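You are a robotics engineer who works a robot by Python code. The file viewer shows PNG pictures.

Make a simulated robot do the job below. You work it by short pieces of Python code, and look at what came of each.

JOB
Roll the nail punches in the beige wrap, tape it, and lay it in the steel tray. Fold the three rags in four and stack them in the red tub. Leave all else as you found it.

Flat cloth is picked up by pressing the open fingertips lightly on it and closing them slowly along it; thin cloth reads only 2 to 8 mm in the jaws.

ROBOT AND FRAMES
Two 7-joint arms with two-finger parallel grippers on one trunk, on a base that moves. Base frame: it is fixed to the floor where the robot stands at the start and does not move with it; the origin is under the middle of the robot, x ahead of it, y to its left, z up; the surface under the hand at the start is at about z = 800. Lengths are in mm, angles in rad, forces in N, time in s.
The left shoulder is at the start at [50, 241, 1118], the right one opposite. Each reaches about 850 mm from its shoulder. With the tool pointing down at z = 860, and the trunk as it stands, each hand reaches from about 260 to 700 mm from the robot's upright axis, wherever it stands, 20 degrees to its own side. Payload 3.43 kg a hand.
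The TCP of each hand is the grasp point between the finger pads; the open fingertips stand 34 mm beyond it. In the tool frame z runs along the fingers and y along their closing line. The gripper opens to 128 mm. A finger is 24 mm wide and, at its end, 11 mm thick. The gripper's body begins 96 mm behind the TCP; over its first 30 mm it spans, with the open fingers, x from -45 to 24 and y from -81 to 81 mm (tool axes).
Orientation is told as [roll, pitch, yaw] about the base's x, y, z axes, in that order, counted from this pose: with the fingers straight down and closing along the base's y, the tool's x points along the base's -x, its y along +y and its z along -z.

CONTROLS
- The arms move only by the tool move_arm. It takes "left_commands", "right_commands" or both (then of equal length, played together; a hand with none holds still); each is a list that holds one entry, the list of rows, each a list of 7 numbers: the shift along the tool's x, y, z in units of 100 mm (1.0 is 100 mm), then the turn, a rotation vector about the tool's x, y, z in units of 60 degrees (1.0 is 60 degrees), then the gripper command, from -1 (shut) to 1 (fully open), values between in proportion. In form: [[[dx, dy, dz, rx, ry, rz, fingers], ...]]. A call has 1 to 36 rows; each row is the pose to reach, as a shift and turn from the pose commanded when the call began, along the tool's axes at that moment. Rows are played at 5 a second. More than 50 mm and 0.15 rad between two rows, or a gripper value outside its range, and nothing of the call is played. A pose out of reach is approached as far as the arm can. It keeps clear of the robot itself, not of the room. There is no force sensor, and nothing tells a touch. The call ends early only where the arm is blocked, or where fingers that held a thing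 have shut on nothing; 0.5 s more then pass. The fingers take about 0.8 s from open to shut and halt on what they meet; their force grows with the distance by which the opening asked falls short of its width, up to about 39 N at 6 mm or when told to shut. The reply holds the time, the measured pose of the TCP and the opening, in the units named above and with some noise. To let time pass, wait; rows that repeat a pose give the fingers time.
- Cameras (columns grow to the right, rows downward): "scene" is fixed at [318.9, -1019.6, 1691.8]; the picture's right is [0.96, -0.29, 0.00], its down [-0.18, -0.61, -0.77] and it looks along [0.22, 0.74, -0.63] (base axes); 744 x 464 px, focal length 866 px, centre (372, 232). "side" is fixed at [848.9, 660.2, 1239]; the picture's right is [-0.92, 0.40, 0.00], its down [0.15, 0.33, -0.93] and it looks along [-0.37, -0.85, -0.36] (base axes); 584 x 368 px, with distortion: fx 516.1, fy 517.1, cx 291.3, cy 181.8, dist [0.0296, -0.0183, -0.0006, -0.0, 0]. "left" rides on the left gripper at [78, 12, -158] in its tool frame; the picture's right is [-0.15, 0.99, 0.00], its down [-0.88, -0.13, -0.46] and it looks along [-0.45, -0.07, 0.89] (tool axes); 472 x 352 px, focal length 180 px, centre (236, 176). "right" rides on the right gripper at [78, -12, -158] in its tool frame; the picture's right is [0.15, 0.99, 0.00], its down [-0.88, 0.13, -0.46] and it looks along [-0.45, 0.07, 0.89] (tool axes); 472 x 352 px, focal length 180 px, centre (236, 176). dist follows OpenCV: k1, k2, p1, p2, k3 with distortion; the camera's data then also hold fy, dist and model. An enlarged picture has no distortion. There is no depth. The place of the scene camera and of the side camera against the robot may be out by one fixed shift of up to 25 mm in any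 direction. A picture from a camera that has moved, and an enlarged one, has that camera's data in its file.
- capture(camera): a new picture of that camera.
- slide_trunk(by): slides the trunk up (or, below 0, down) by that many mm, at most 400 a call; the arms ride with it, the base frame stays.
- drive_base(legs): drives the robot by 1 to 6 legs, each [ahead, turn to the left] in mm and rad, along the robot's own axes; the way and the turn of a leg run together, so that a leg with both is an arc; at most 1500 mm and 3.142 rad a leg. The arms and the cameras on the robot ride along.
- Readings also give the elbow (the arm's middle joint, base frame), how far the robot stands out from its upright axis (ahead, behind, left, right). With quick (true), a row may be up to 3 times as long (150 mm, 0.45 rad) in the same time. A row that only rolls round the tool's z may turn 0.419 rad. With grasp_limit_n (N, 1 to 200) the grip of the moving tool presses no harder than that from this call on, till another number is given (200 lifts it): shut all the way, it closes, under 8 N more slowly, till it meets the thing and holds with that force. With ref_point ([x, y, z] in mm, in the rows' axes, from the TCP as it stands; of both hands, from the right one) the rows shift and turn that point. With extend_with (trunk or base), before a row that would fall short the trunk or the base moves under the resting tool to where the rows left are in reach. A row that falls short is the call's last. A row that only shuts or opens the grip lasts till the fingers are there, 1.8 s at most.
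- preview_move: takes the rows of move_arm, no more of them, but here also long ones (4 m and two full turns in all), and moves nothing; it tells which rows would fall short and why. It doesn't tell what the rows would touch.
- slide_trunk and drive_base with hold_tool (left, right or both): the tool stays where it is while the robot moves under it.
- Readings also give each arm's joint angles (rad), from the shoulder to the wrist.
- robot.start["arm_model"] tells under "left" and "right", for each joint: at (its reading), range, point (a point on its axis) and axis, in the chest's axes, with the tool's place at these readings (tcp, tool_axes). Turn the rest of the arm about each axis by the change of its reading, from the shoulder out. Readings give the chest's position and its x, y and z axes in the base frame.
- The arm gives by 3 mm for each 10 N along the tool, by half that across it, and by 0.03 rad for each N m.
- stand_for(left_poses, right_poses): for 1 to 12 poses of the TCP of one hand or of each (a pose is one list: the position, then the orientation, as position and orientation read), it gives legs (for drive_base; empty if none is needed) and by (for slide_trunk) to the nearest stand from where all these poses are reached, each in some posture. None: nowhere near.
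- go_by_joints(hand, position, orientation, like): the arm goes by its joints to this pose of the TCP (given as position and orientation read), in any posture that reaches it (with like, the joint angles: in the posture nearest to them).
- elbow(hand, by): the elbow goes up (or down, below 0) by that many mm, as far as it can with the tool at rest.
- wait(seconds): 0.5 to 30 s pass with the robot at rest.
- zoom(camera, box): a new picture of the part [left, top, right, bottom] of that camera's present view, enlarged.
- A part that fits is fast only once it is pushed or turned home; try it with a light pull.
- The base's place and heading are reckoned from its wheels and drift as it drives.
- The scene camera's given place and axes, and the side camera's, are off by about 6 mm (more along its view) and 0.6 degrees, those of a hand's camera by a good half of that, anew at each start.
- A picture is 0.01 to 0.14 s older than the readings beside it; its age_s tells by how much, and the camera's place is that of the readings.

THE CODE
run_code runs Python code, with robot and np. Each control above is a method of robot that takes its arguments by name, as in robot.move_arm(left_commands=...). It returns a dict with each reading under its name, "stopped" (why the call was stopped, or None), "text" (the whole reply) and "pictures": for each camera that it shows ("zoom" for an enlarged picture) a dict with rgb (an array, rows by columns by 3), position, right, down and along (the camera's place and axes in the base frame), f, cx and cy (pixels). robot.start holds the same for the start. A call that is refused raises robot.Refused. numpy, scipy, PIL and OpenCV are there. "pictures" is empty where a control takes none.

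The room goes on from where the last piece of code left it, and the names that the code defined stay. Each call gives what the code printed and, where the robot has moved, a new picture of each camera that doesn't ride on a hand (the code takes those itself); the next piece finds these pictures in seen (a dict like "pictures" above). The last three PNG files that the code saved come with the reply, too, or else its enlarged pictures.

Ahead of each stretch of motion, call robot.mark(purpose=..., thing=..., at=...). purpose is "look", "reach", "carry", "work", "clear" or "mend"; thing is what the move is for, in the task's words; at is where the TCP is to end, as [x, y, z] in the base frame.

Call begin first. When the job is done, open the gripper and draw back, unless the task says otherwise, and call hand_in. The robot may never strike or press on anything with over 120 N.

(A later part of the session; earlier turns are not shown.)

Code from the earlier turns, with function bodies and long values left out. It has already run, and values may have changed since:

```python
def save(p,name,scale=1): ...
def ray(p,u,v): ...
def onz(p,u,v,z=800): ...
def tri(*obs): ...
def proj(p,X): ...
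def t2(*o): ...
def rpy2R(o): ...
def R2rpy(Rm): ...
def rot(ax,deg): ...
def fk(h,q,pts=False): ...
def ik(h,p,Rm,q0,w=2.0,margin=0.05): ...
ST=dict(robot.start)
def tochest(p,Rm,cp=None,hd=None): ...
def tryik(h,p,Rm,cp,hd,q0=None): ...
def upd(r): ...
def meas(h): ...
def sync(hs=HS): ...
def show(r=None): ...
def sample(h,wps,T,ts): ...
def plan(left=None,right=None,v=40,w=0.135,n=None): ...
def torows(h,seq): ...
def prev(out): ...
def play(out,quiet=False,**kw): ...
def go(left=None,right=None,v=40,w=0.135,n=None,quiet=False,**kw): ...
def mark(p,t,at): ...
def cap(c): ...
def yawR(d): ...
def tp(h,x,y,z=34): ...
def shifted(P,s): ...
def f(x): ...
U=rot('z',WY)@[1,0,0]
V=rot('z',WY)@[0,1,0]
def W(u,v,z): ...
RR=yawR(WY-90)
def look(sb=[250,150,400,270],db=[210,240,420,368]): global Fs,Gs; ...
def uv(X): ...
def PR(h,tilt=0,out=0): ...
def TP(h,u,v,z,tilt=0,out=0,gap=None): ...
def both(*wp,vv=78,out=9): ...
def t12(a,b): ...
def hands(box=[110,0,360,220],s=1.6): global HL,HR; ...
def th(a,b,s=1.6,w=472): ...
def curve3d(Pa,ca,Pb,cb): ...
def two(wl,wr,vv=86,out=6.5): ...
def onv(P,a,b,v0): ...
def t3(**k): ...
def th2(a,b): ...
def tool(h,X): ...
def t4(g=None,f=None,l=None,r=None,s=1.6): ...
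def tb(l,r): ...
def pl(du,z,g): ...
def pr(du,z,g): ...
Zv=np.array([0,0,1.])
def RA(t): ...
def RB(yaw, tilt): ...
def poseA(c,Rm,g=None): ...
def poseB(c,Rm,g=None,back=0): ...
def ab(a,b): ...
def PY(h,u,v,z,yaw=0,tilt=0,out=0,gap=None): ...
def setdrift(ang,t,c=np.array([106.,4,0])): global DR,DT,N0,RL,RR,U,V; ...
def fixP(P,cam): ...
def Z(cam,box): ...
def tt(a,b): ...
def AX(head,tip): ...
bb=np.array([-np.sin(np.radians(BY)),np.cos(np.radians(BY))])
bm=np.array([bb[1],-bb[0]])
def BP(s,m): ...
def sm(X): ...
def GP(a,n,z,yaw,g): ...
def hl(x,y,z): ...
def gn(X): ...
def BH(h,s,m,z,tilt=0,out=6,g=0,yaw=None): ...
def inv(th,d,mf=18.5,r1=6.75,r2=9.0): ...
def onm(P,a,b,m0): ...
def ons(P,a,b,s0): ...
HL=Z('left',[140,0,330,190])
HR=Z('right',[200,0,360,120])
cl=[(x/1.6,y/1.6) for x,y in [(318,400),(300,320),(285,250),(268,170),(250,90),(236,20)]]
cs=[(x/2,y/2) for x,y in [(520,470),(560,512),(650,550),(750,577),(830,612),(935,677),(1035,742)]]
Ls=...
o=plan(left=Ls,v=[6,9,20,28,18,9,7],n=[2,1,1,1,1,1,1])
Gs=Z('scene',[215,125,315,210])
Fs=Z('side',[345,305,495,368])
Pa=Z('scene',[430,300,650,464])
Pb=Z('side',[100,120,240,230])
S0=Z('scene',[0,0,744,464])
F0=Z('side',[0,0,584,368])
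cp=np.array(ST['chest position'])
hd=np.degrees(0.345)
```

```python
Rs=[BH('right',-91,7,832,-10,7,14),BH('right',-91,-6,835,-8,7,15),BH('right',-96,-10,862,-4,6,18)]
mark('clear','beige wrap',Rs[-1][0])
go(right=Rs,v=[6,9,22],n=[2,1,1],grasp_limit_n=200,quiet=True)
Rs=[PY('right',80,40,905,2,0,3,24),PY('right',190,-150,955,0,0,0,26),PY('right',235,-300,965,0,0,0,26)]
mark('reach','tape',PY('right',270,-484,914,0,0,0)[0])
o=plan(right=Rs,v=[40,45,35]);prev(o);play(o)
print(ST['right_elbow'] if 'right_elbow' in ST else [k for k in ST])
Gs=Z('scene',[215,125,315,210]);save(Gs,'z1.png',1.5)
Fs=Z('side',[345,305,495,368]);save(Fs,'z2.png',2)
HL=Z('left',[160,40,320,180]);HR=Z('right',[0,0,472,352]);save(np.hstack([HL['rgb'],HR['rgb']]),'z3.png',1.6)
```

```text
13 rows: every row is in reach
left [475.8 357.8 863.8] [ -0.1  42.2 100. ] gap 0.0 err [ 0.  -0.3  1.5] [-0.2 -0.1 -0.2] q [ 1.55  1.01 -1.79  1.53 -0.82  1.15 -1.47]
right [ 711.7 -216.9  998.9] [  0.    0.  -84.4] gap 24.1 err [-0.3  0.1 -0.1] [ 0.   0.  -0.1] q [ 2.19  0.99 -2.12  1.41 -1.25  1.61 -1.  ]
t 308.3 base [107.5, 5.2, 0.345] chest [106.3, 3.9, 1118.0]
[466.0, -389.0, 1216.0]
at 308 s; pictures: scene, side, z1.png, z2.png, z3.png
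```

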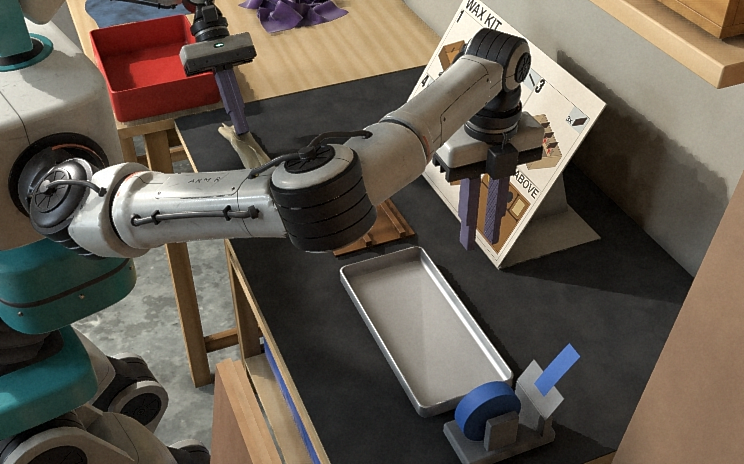

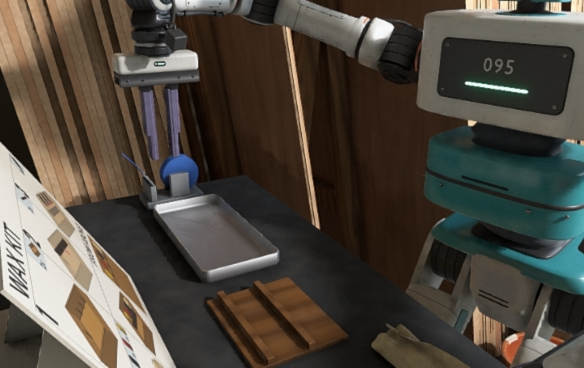

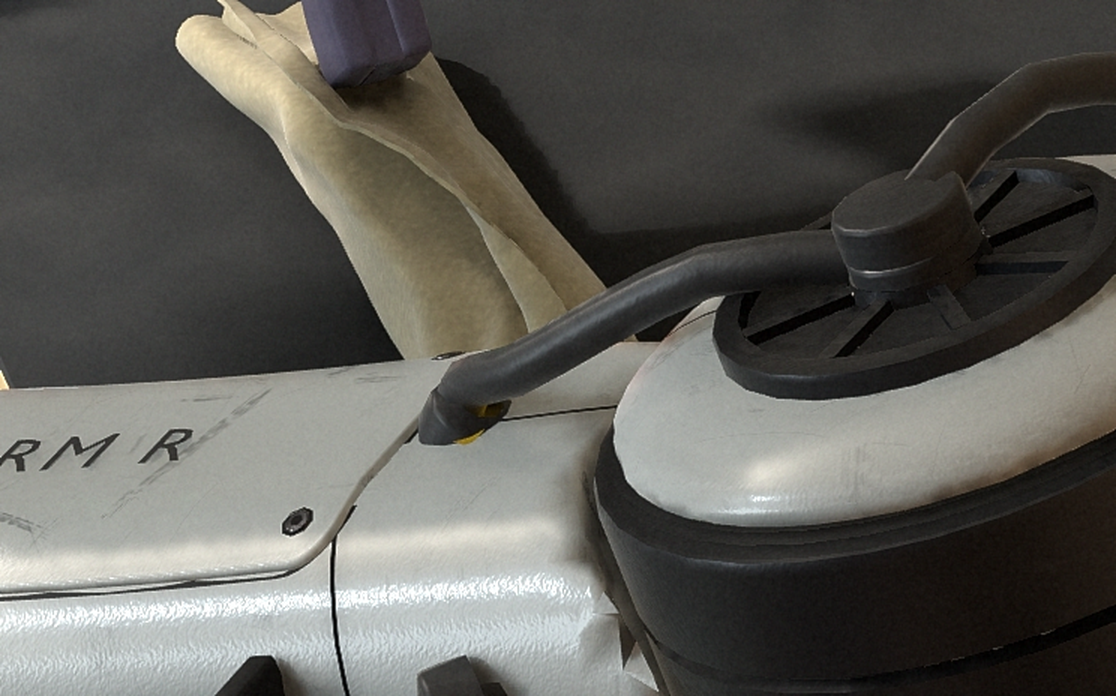

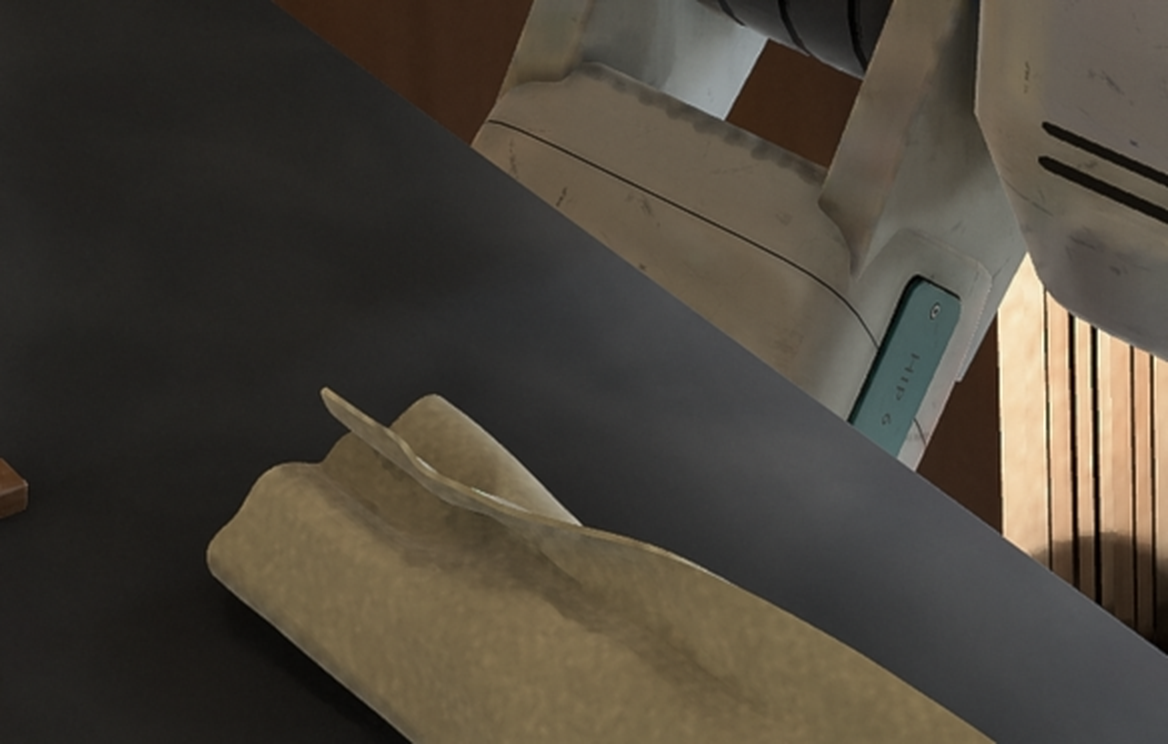

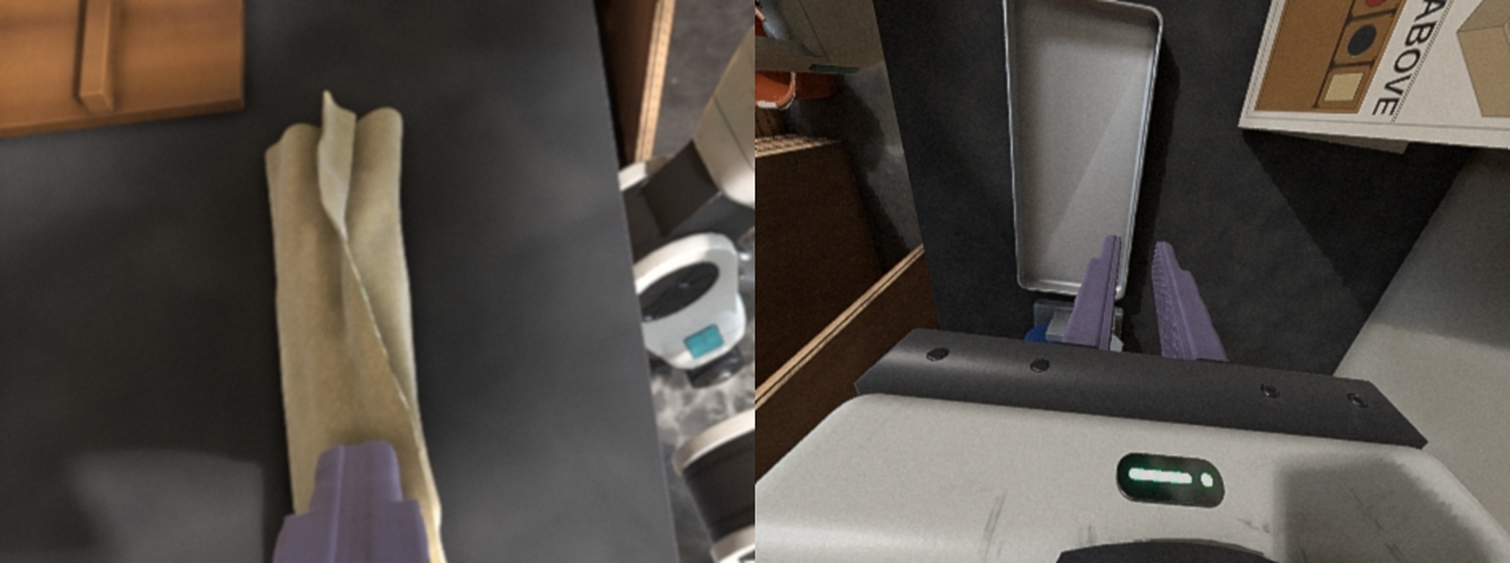

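```python
Rs=[PY('right',262,-440,958,0,0,0,24),PY('right',274,-484,940,0,0,0,24)]
o=plan(right=Rs,v=[35,18]);prev(o);play(o)
print(ST['right_elbow'])
Gs=Z('scene',[500,310,620,420]);save(Gs,'z1.png',1.5)
Fs=Z('side',[100,125,190,200]);save(Fs,'z2.png',2)
HR=Z('right',[185,95,295,195]);save(HR,'z3.png',2)
```

```text
8 rows: every row is in reach
left [475.8 357.7 863.7] [ -0.1  42.2 100. ] gap 0.0 err [ 0.  -0.4  1.4] [-0.2 -0.1 -0.2] q [ 1.55  1.01 -1.79  1.53 -0.82  1.16 -1.47]
right [ 769.  -396.5  973.7] [  0.    0.  -84.4] gap 24.1 err [-0.2 -0.3 -0.3] [ 0.   0.  -0.1] q [ 2.06  1.04 -2.14  0.83 -1.3   1.63 -1.6 ]
t 310.2 base [107.5, 5.1, 0.345] chest [106.3, 3.7, 1117.1]
[469.0, -397.0, 1187.0]
at 310 s; pictures: scene, side, z1.png, z2.png, z3.png
```

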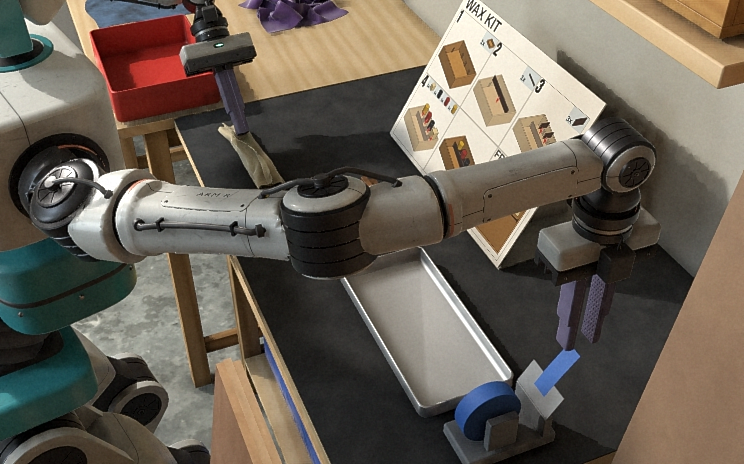

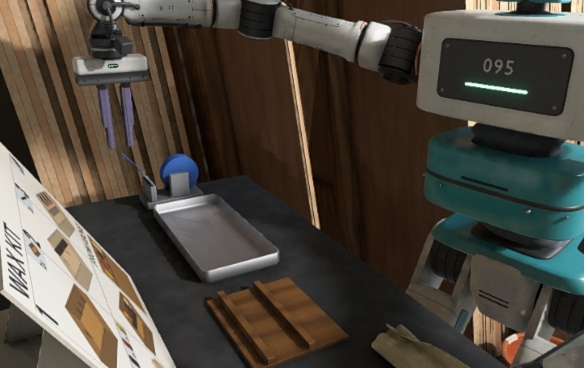

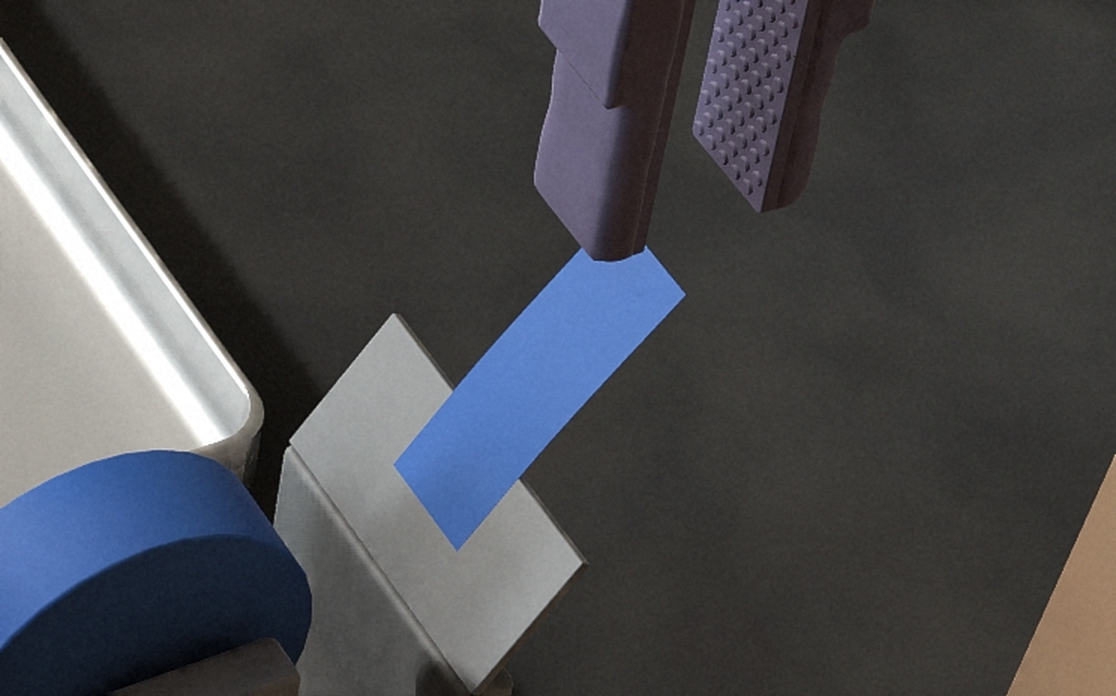

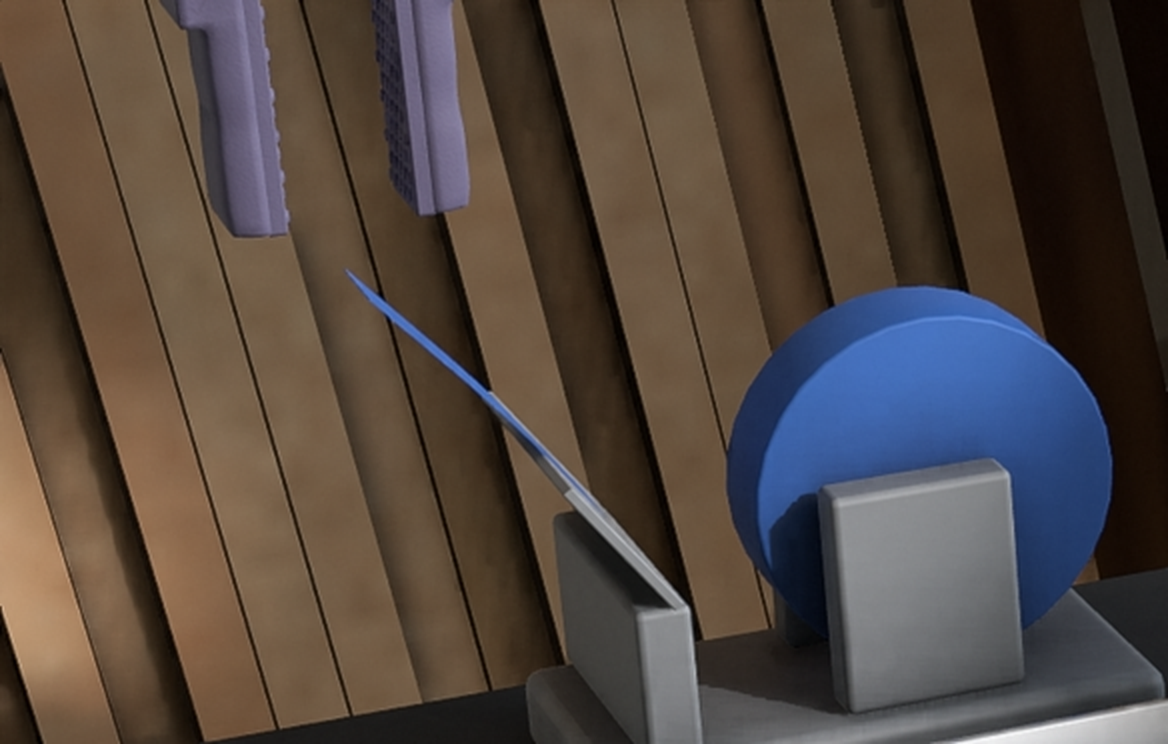

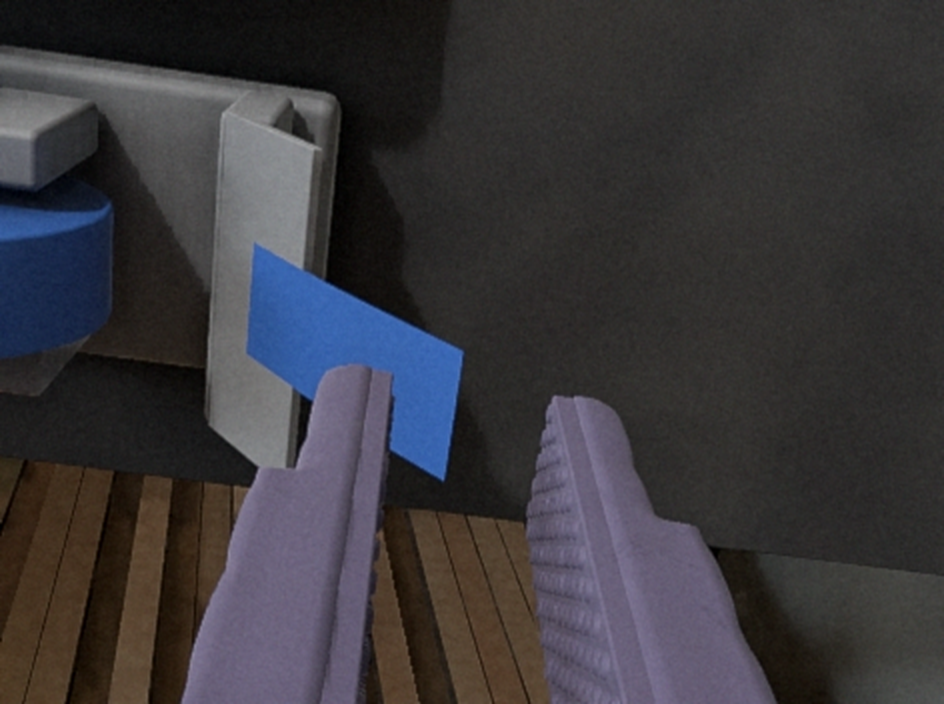

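```python
def T3(g=None,f=None,r=None):
    o=[]
    if g:o.append((Gs,g[0]/1.5,g[1]/1.5))
    if f:o.append((Fs,f[0]/2,f[1]/2))
    if r:o.append((HR,r[0]/2,r[1]/2))
    X,e=tri(*o);return uv(X),e
print('tip-',T3(g=(685,294),f=(347,270)),T3(g=(685,294),r=(444,480)),T3(f=(347,270),r=(444,480)))
print('near-',T3(g=(644,250),f=(392,190)),uv(tp('right',-12,-12)))
print('far+',T3(g=(694,133),f=(288,235)),T3(g=(694,133),r=(555,397)),T3(f=(288,235),r=(555,397)),uv(tp('right',12,12)))
print('end+',T3(g=(394,464),r=(254,243)),'end-',T3(g=(457,551),r=(247,352)))
print('ramp+',T3(g=(394,314),r=(316,147)),T3(g=(394,314),f=(566,492)))
print('roll top',onv(Fs,920/2,287/2,-496))
```

```text
tip- (array([ 272.6, -495.2,  925.1]), [1.9, 1.9]) (array([ 275.4, -494.6,  924.1]), [0.1, 0.1]) (array([ 273.3, -493.6,  925.2]), [2.2, 2.2])
near- (array([ 261.6, -494.3,  940.9]), [1.6, 1.6]) [ 261.8 -496.2  939.7]
far+ (array([ 286.9, -471.8,  941.3]), [1.6, 1.6]) (array([ 289.7, -471. ,  940.2]), [0.2, 0.2]) (array([ 287.7, -470. ,  941.6]), [2.0, 2.0]) [ 285.8 -472.3  939.7]
end+ (array([ 232.4, -471.3,  868.5]), [0.1, 0.1]) end- (array([ 232.7, -494.9,  868.1]), [0.2, 0.2])
ramp+ (array([ 244.2, -447.8,  883.7]), [0.1, 0.1]) (array([ 242.1, -448.9,  885.3]), [1.0, 1.0])
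roll top [ 150.4 -496.   901.3]
at 310 s; pictures: none, as the robot has not moved
```

```python
Rs=[PY('right',274.5,-483.7,922,0,0,0,24),PY('right',274.5,-483.7,912,0,0,0,24),PY('right',271,-483.7,912,0,0,0,17),PY('right',268.5,-483.7,912,0,0,0,12),PY('right',263,-483.7,912,0,0,0,0),PY('right',263,-483.7,912,0,0,0,0)]
go(right=Rs,v=[16,8,5,5,5,5],n=[1,1,1,1,2,2],grasp_limit_n=200)
Gs=Z('scene',[500,310,620,420]);save(Gs,'z1.png',1.5)
Fs=Z('side',[100,125,190,200]);save(Fs,'z2.png',2)
HR=Z('right',[185,95,295,195]);save(HR,'z3.png',2)
```

```text
left [475.8 357.7 863.7] [ -0.1  42.2 100. ] gap 0.0 err [ 0.  -0.4  1.4] [-0.2 -0.1 -0.2] q [ 1.55  1.01 -1.79  1.53 -0.82  1.16 -1.47]
right [ 757.9 -396.7  946. ] [  0.1  -0.2 -84.4] gap 1.4 err [-0.3  0.3  0. ] [-0.2 -0.1 -0.1] q [ 2.05  1.12 -2.14  0.96 -1.33  1.57 -1.54]
t 312.3 base [107.5, 5.2, 0.345] chest [106.3, 3.8, 1117.1]
at 312 s; pictures: scene, side, z1.png, z2.png, z3.png
```

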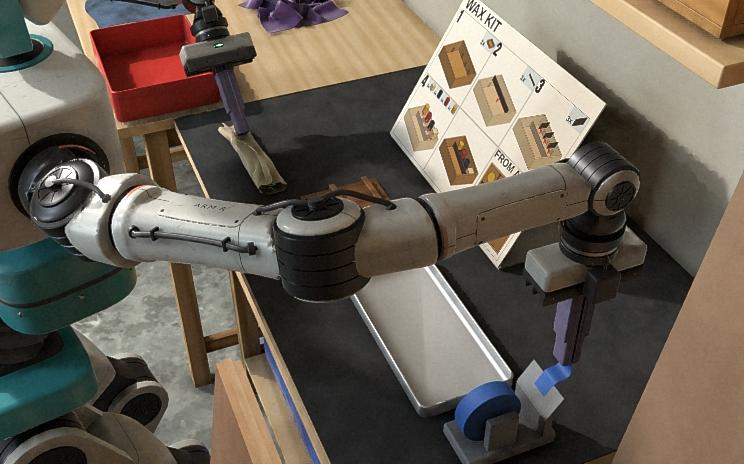

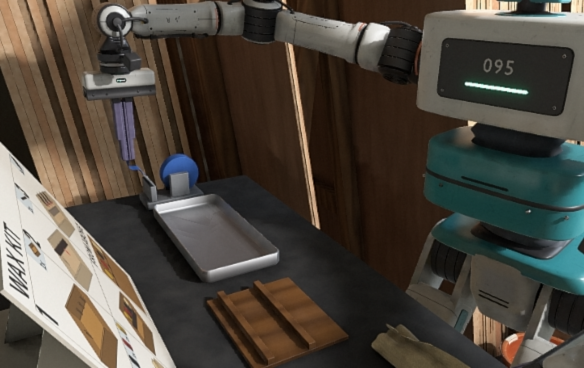

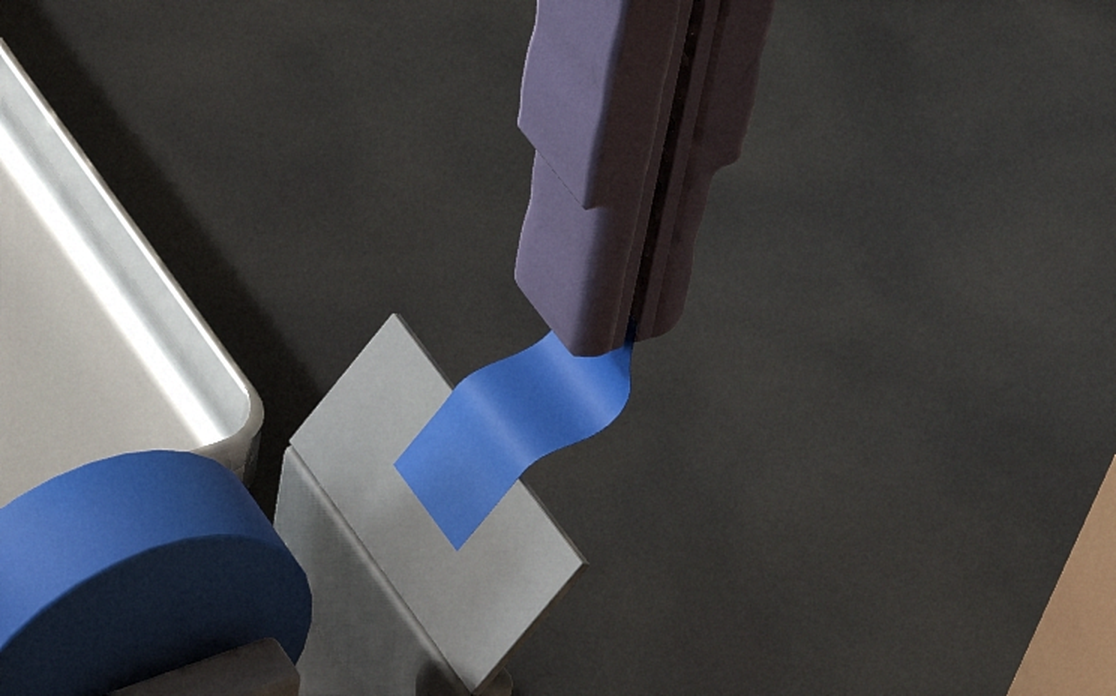

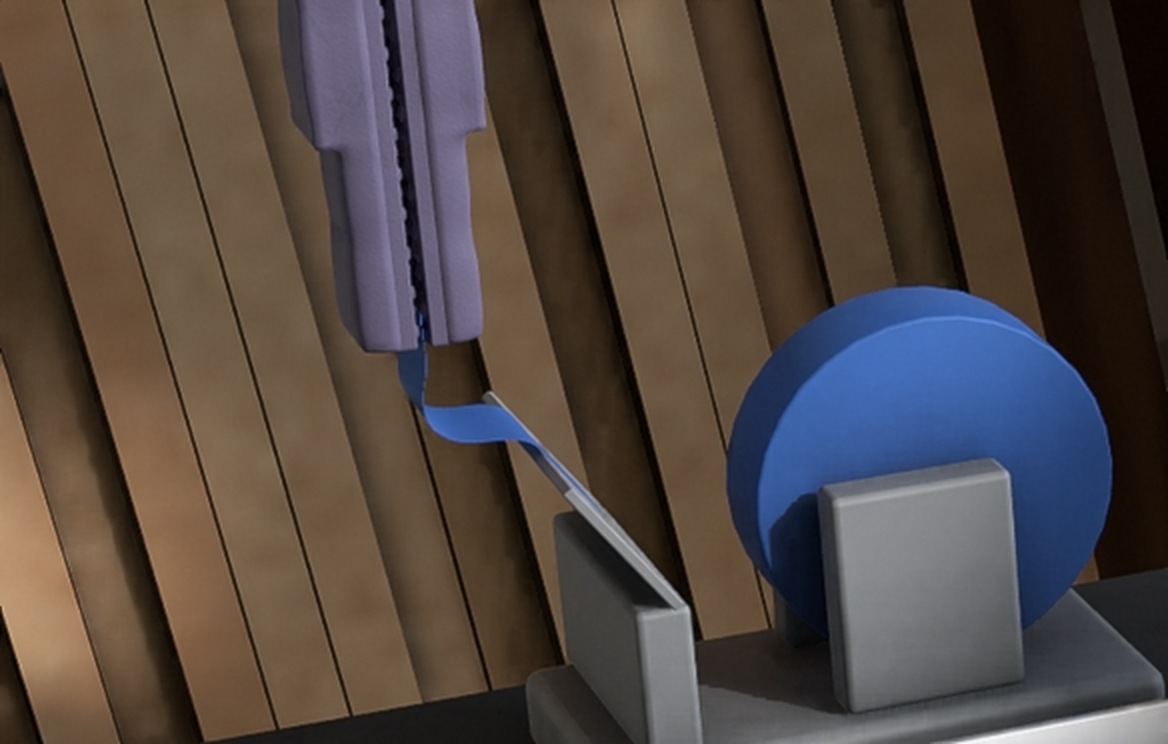

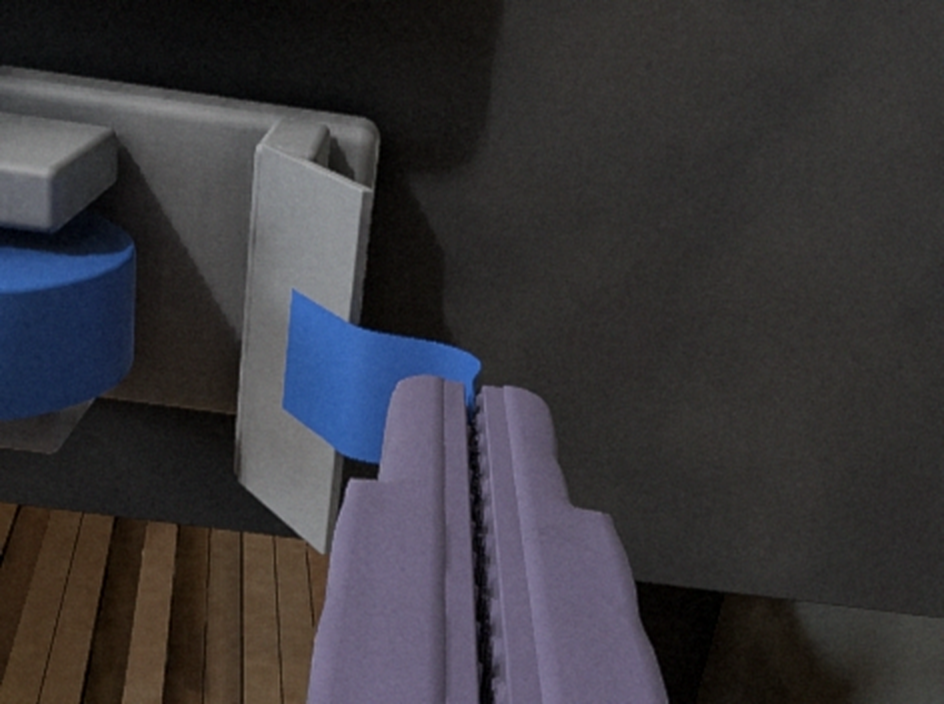

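```python
pts=[(250,922),(232,925),(219,924),(207,925),(199,932),(196,950)]
Rs=[PY('right',u,-483.7,z,0,0,0,0) for u,z in pts]
mark('work','tape',Rs[-1][0])
go(right=Rs,v=[10,10,6,6,6,10])
Gs=Z('scene',[440,300,600,440]);save(Gs,'z1.png',1.5)
Fs=Z('side',[120,110,220,200]);save(Fs,'z2.png',2)
HR=Z('right',[185,85,295,185]);save(HR,'z3.png',2)
```

```text
left [475.8 357.6 863.7] [ -0.1  42.2 100. ] gap 0.0 err [ 0.  -0.5  1.4] [-0.2 -0.1 -0.2] q [ 1.55  1.01 -1.79  1.53 -0.82  1.16 -1.47]
right [ 691.5 -404.1  984.7] [  0.1  -0.2 -84.4] gap 1.4 err [-0.1 -0.4  0.7] [-0.2 -0.1 -0.1] q [ 2.26  1.35 -2.09  1.31 -1.48  1.76 -1.4 ]
t 315.4 base [107.5, 5.2, 0.345] chest [106.3, 3.8, 1117.1]
at 315 s; pictures: scene, side, z1.png, z2.png, z3.png
```

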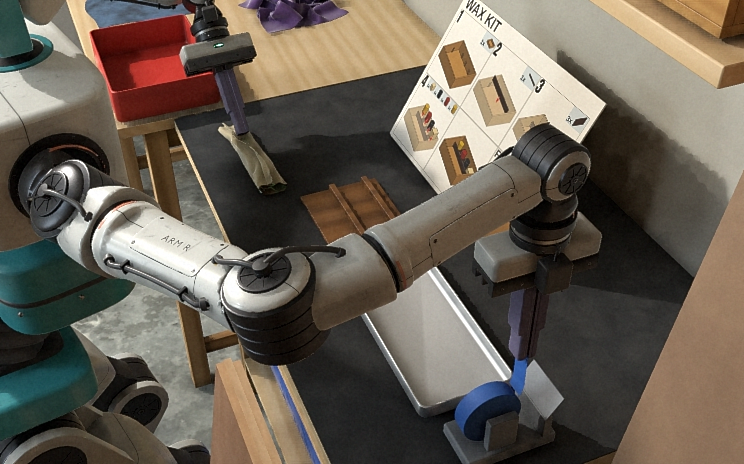

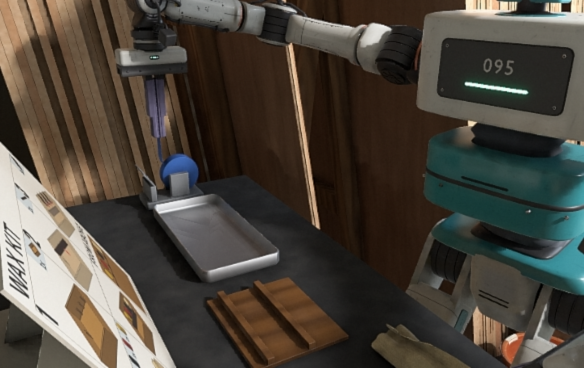

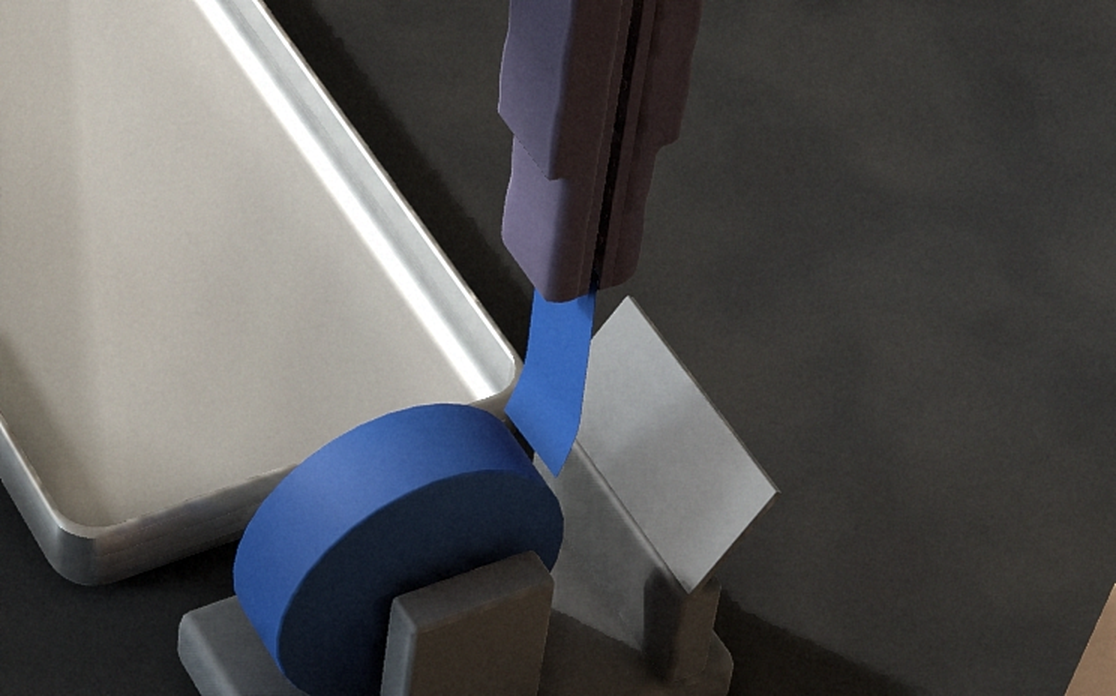

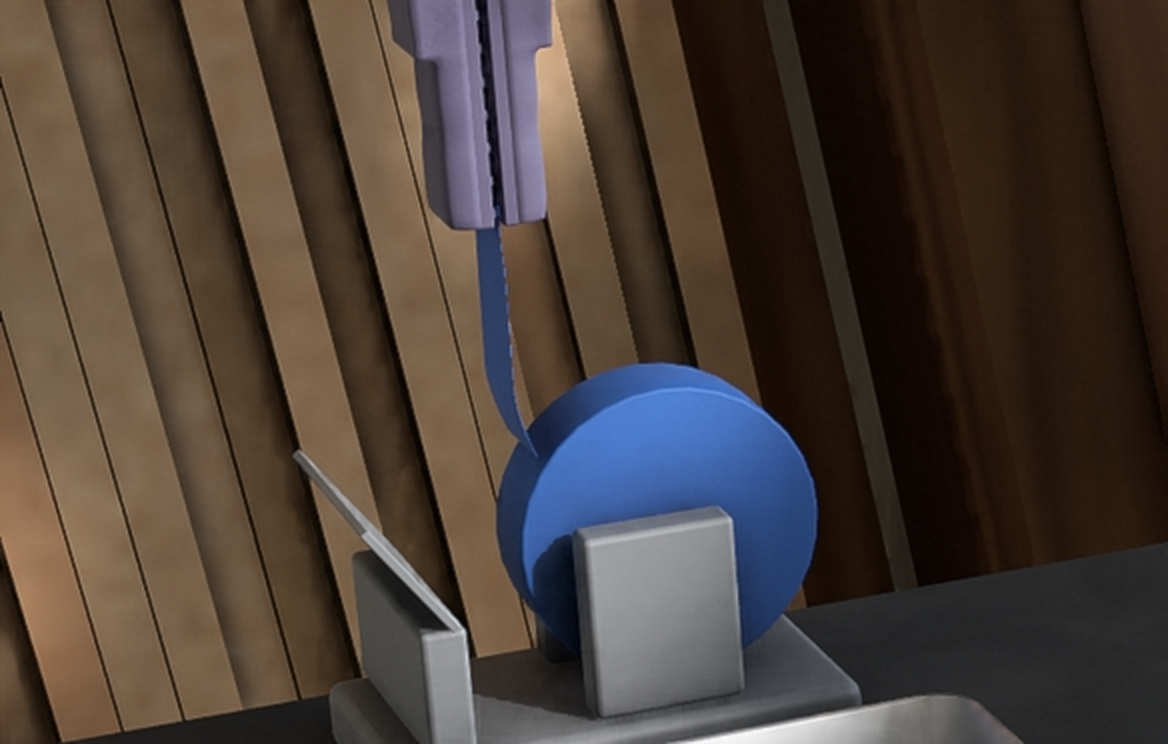

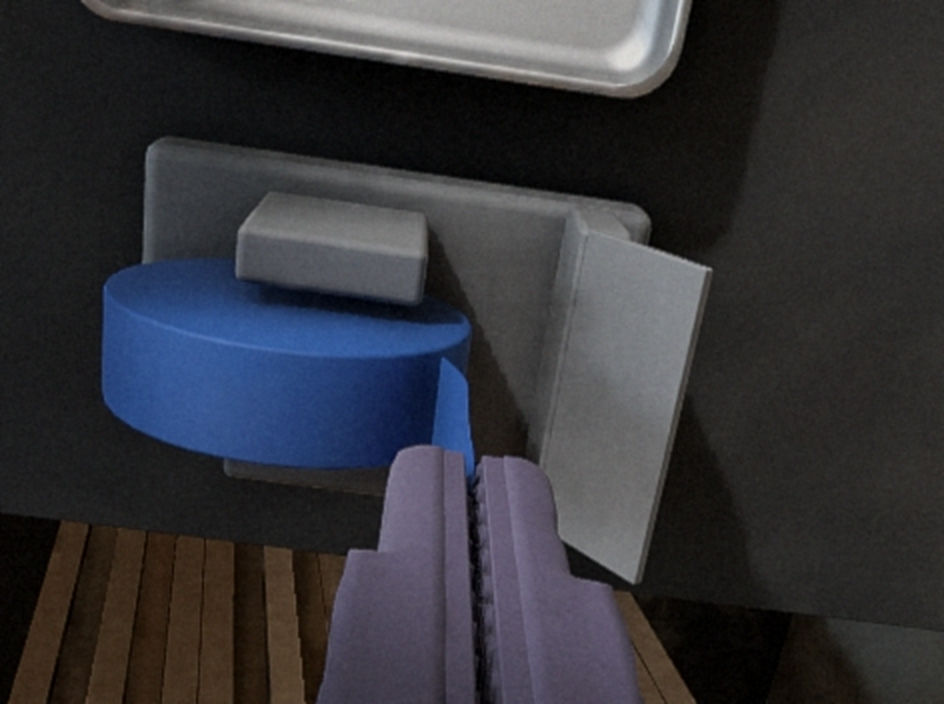

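```python
YT=-169
q=BP(-3,62)
Rs=[PY('right',200,-465,985,-6,0,0,0),PY('right',205,-330,985,-45,0,0,0),PY('right',175,-120,965,-100,0,0,0),PY('right',130,100,935,-148,0,0,0),PY('right',q[0],q[1]-8,900,YT,0,0,0),PY('right',q[0],q[1],888,YT,0,0,0)]
o=plan(right=Rs,v=[25,40,42,40,35,12],w=0.146);prev(o)
mark('carry','tape',Rs[-1][0])
play(o)
Gs=Z('scene',[205,100,325,210]);save(Gs,'z1.png',1.5)
Fs=Z('side',[345,280,505,368]);save(Fs,'z2.png',2)
HL=Z('left',[160,40,320,180]);HR=Z('right',[165,70,315,210]);save(np.hstack([HL['rgb'],HR['rgb']]),'z3.png',1.6)
```

```text
26 rows: right hand would fall short: row 25, 26 (row 25: the arm would meet the robot's body; short by 9.0 mm and 0.0 rad; no clear posture reaches the last pose from here; it does with the base 100.0 mm ahead and 0.0 to the left; it does with the tool turned by [0.07, -0.244, 0.0] rad about the base axes; with extend_with the robot looks for a place from which the rows are in reach)
left [475.8 357.7 863.6] [ -0.1  42.2 100. ] gap 0.0 err [ 0.  -0.4  1.3] [-0.2 -0.1 -0.2] q [ 1.55  1.01 -1.79  1.53 -0.82  1.16 -1.47]
right [532.6 290.3 933.8] [-2.000e-01  1.000e-01  1.068e+02] gap 1.4 err [ 0.3 -8.2 11.8] [-0.1 -0.2  0.1] q [ 1.69 -0.31 -1.57  0.76 -1.47  1.62  2.7 ]
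t 321.8 base [107.5, 5.2, 0.345] chest [106.3, 3.8, 1117.6]
t: 321.8
left_position: [475.8, 357.7, 863.6]
left_orientation: [-0.002, 0.737, 1.745]
left_finger_gap: 0.0
left_joint angles: [1.552, 1.009, -1.792, 1.532, -0.815, 1.155, -1.471]
left_elbow: [158.0, 546.0, 1110.0]
right_position: [532.6, 290.3, 933.8]
right_orientation: [-0.003, 0.002, 1.864]
right_finger_gap: 1.4
right_joint angles: [1.688, -0.309, -1.574, 0.763, -1.47, 1.625, 2.697]
right_elbow: [467.1, -2.0, 1151.0]
right hand out of reach, approached as far as the arm can: row 25 (row 25: the arm would meet the robot's body; short by 9.0 mm and 0.0 rad)
right joints allow a turn about the tool's z of: [0.0, -5.585]
trunk travel left (down, up): [-289.0, 112.0]
robot x, y, heading: [107.5, 5.2, 0.345]
stands out: [560.0, 280.0, 560.0, 300.0]
chest position: [106.3, 3.8, 1117.6]
chest axes: [[0.9413, 0.3377, 0.0002], [-0.3377, 0.9413, 0.0001], [-0.0002, -0.0001, 1.0]]
Traceback (most recent call last):
  File "code193", line 7, in <module>
    play(o)
    ~~~~^^^
  File "code10", line 60, in play
    show(r);print(r['text'][:1200]);sync(list(out));raise Exception('stopped or short')
                                                    ^^^^^^^^^^^^^^^^^^^^^^^^^^^^^^^^^^^
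Exception: stopped or short
at 322 s; pictures: scene, side
```

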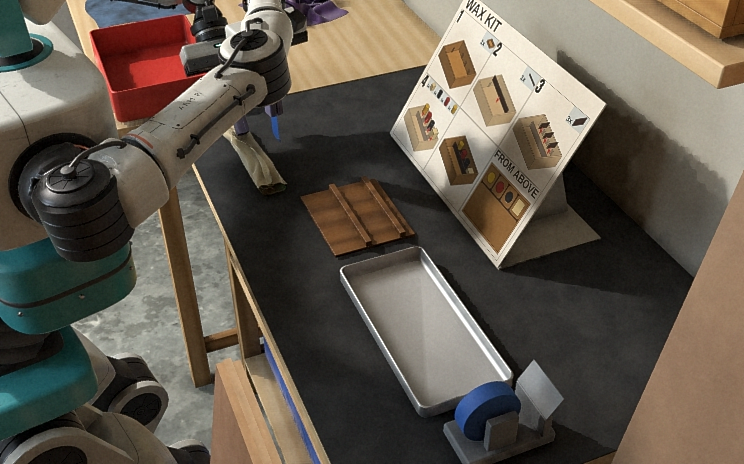

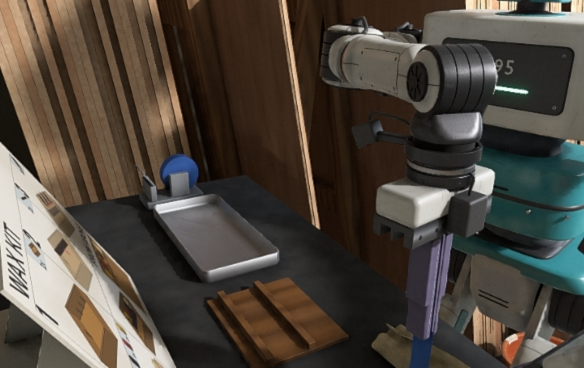

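```python
BB=bb[0]*U+bb[1]*V;BM=bm[0]*U+bm[1]*V
def PT(s,m,z,tilt=0,out=0,gap=0,yaw=-172):
    Rm=rot(BB,tilt)@rot(BM,out)@rot(Zv,yaw)@RR;q=BP(s,m);return (W(q[0],q[1],z)-34*Rm[:,2],Rm,gap)
def ok(o):
    N=len(next(iter(o.values())));idx=np.unique(np.linspace(0,N-1,min(N,36)).round().astype(int))
    r=robot.preview_move(**{h+'_commands':[torows(h,[s[i] for i in idx])] for h,s in o.items()});return 'every row is in reach' in r['text'],r['text'][:260]
def sgo(left=None,right=None,v=40,w=0.135,n=None,quiet=False,**kw):
    o=plan(left,right,v,w,n);g,t=ok(o)
    if not g: raise Exception('preview: '+t)
    return play(o,quiet,**kw)
print(sm(tp('right',0,0)))
for s_,t_,o_,y_ in [(-5,0,0,-169),(-5,-10,0,-169),(-5,-15,0,-165),(-5,0,8,-169),(-5,0,12,-169),(-5,-8,8,-169),(-15,0,5,-169),(-15,-8,5,-169),(-20,0,0,-169)]:
    Rs=[PT(s_,55,885,t_,o_,0,y_),PT(s_,35,870,t_,o_,0,y_),PT(s_,0,850,t_,o_,0,y_),PT(s_,-20,825,t_,o_,0,y_),PT(s_,-20,808,t_,o_,0,y_)]
    print((s_,t_,o_,y_),ok(plan(right=Rs,v=20)))
Gs=Z('scene',[205,100,325,210]);save(Gs,'z1.png',1.5)
Fs=Z('side',[345,280,505,368]);save(Fs,'z2.png',2)
HL=Z('left',[160,40,320,180]);HR=Z('right',[165,70,315,210]);save(np.hstack([HL['rgb'],HR['rgb']]),'z3.png',1.6)
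```

```text
[-11.1  61.  899.8]
(-5, 0, 0, -169) (False, "right hand would fall short: row 1 (row 1: the arm would meet the robot's body; short by 17.0 mm and 0.0 rad; another posture of the arm reaches the last pose; with extend_with the robot looks for a place from which the rows are in reach)")
(-5, -10, 0, -169) (False, "right hand would fall short: row 7, 8, 9 (row 7: the arm would meet the robot's body; short by 3.0 mm and 0.0 rad; another posture of the arm reaches the last pose; with extend_with the robot looks for a place from which the rows are in reach)")
(-5, -15, 0, -165) (False, "right hand would fall short: row 8, 9 (row 8: the arm would meet the robot's body; short by 6.0 mm and 0.0 rad; another posture of the arm reaches the last pose; with extend_with the robot looks for a place from which the rows are in reach)")
(-5, 0, 8, -169) (True, 'every row is in reach')
(-5, 0, 12, -169) (True, 'every row is in reach')
(-5, -8, 8, -169) (True, 'every row is in reach')
(-15, 0, 5, -169) (True, 'every row is in reach')
(-15, -8, 5, -169) (True, 'every row is in reach')
(-20, 0, 0, -169) (True, 'every row is in reach')
at 322 s; pictures: scene, side, z1.png, z2.png, z3.png
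```

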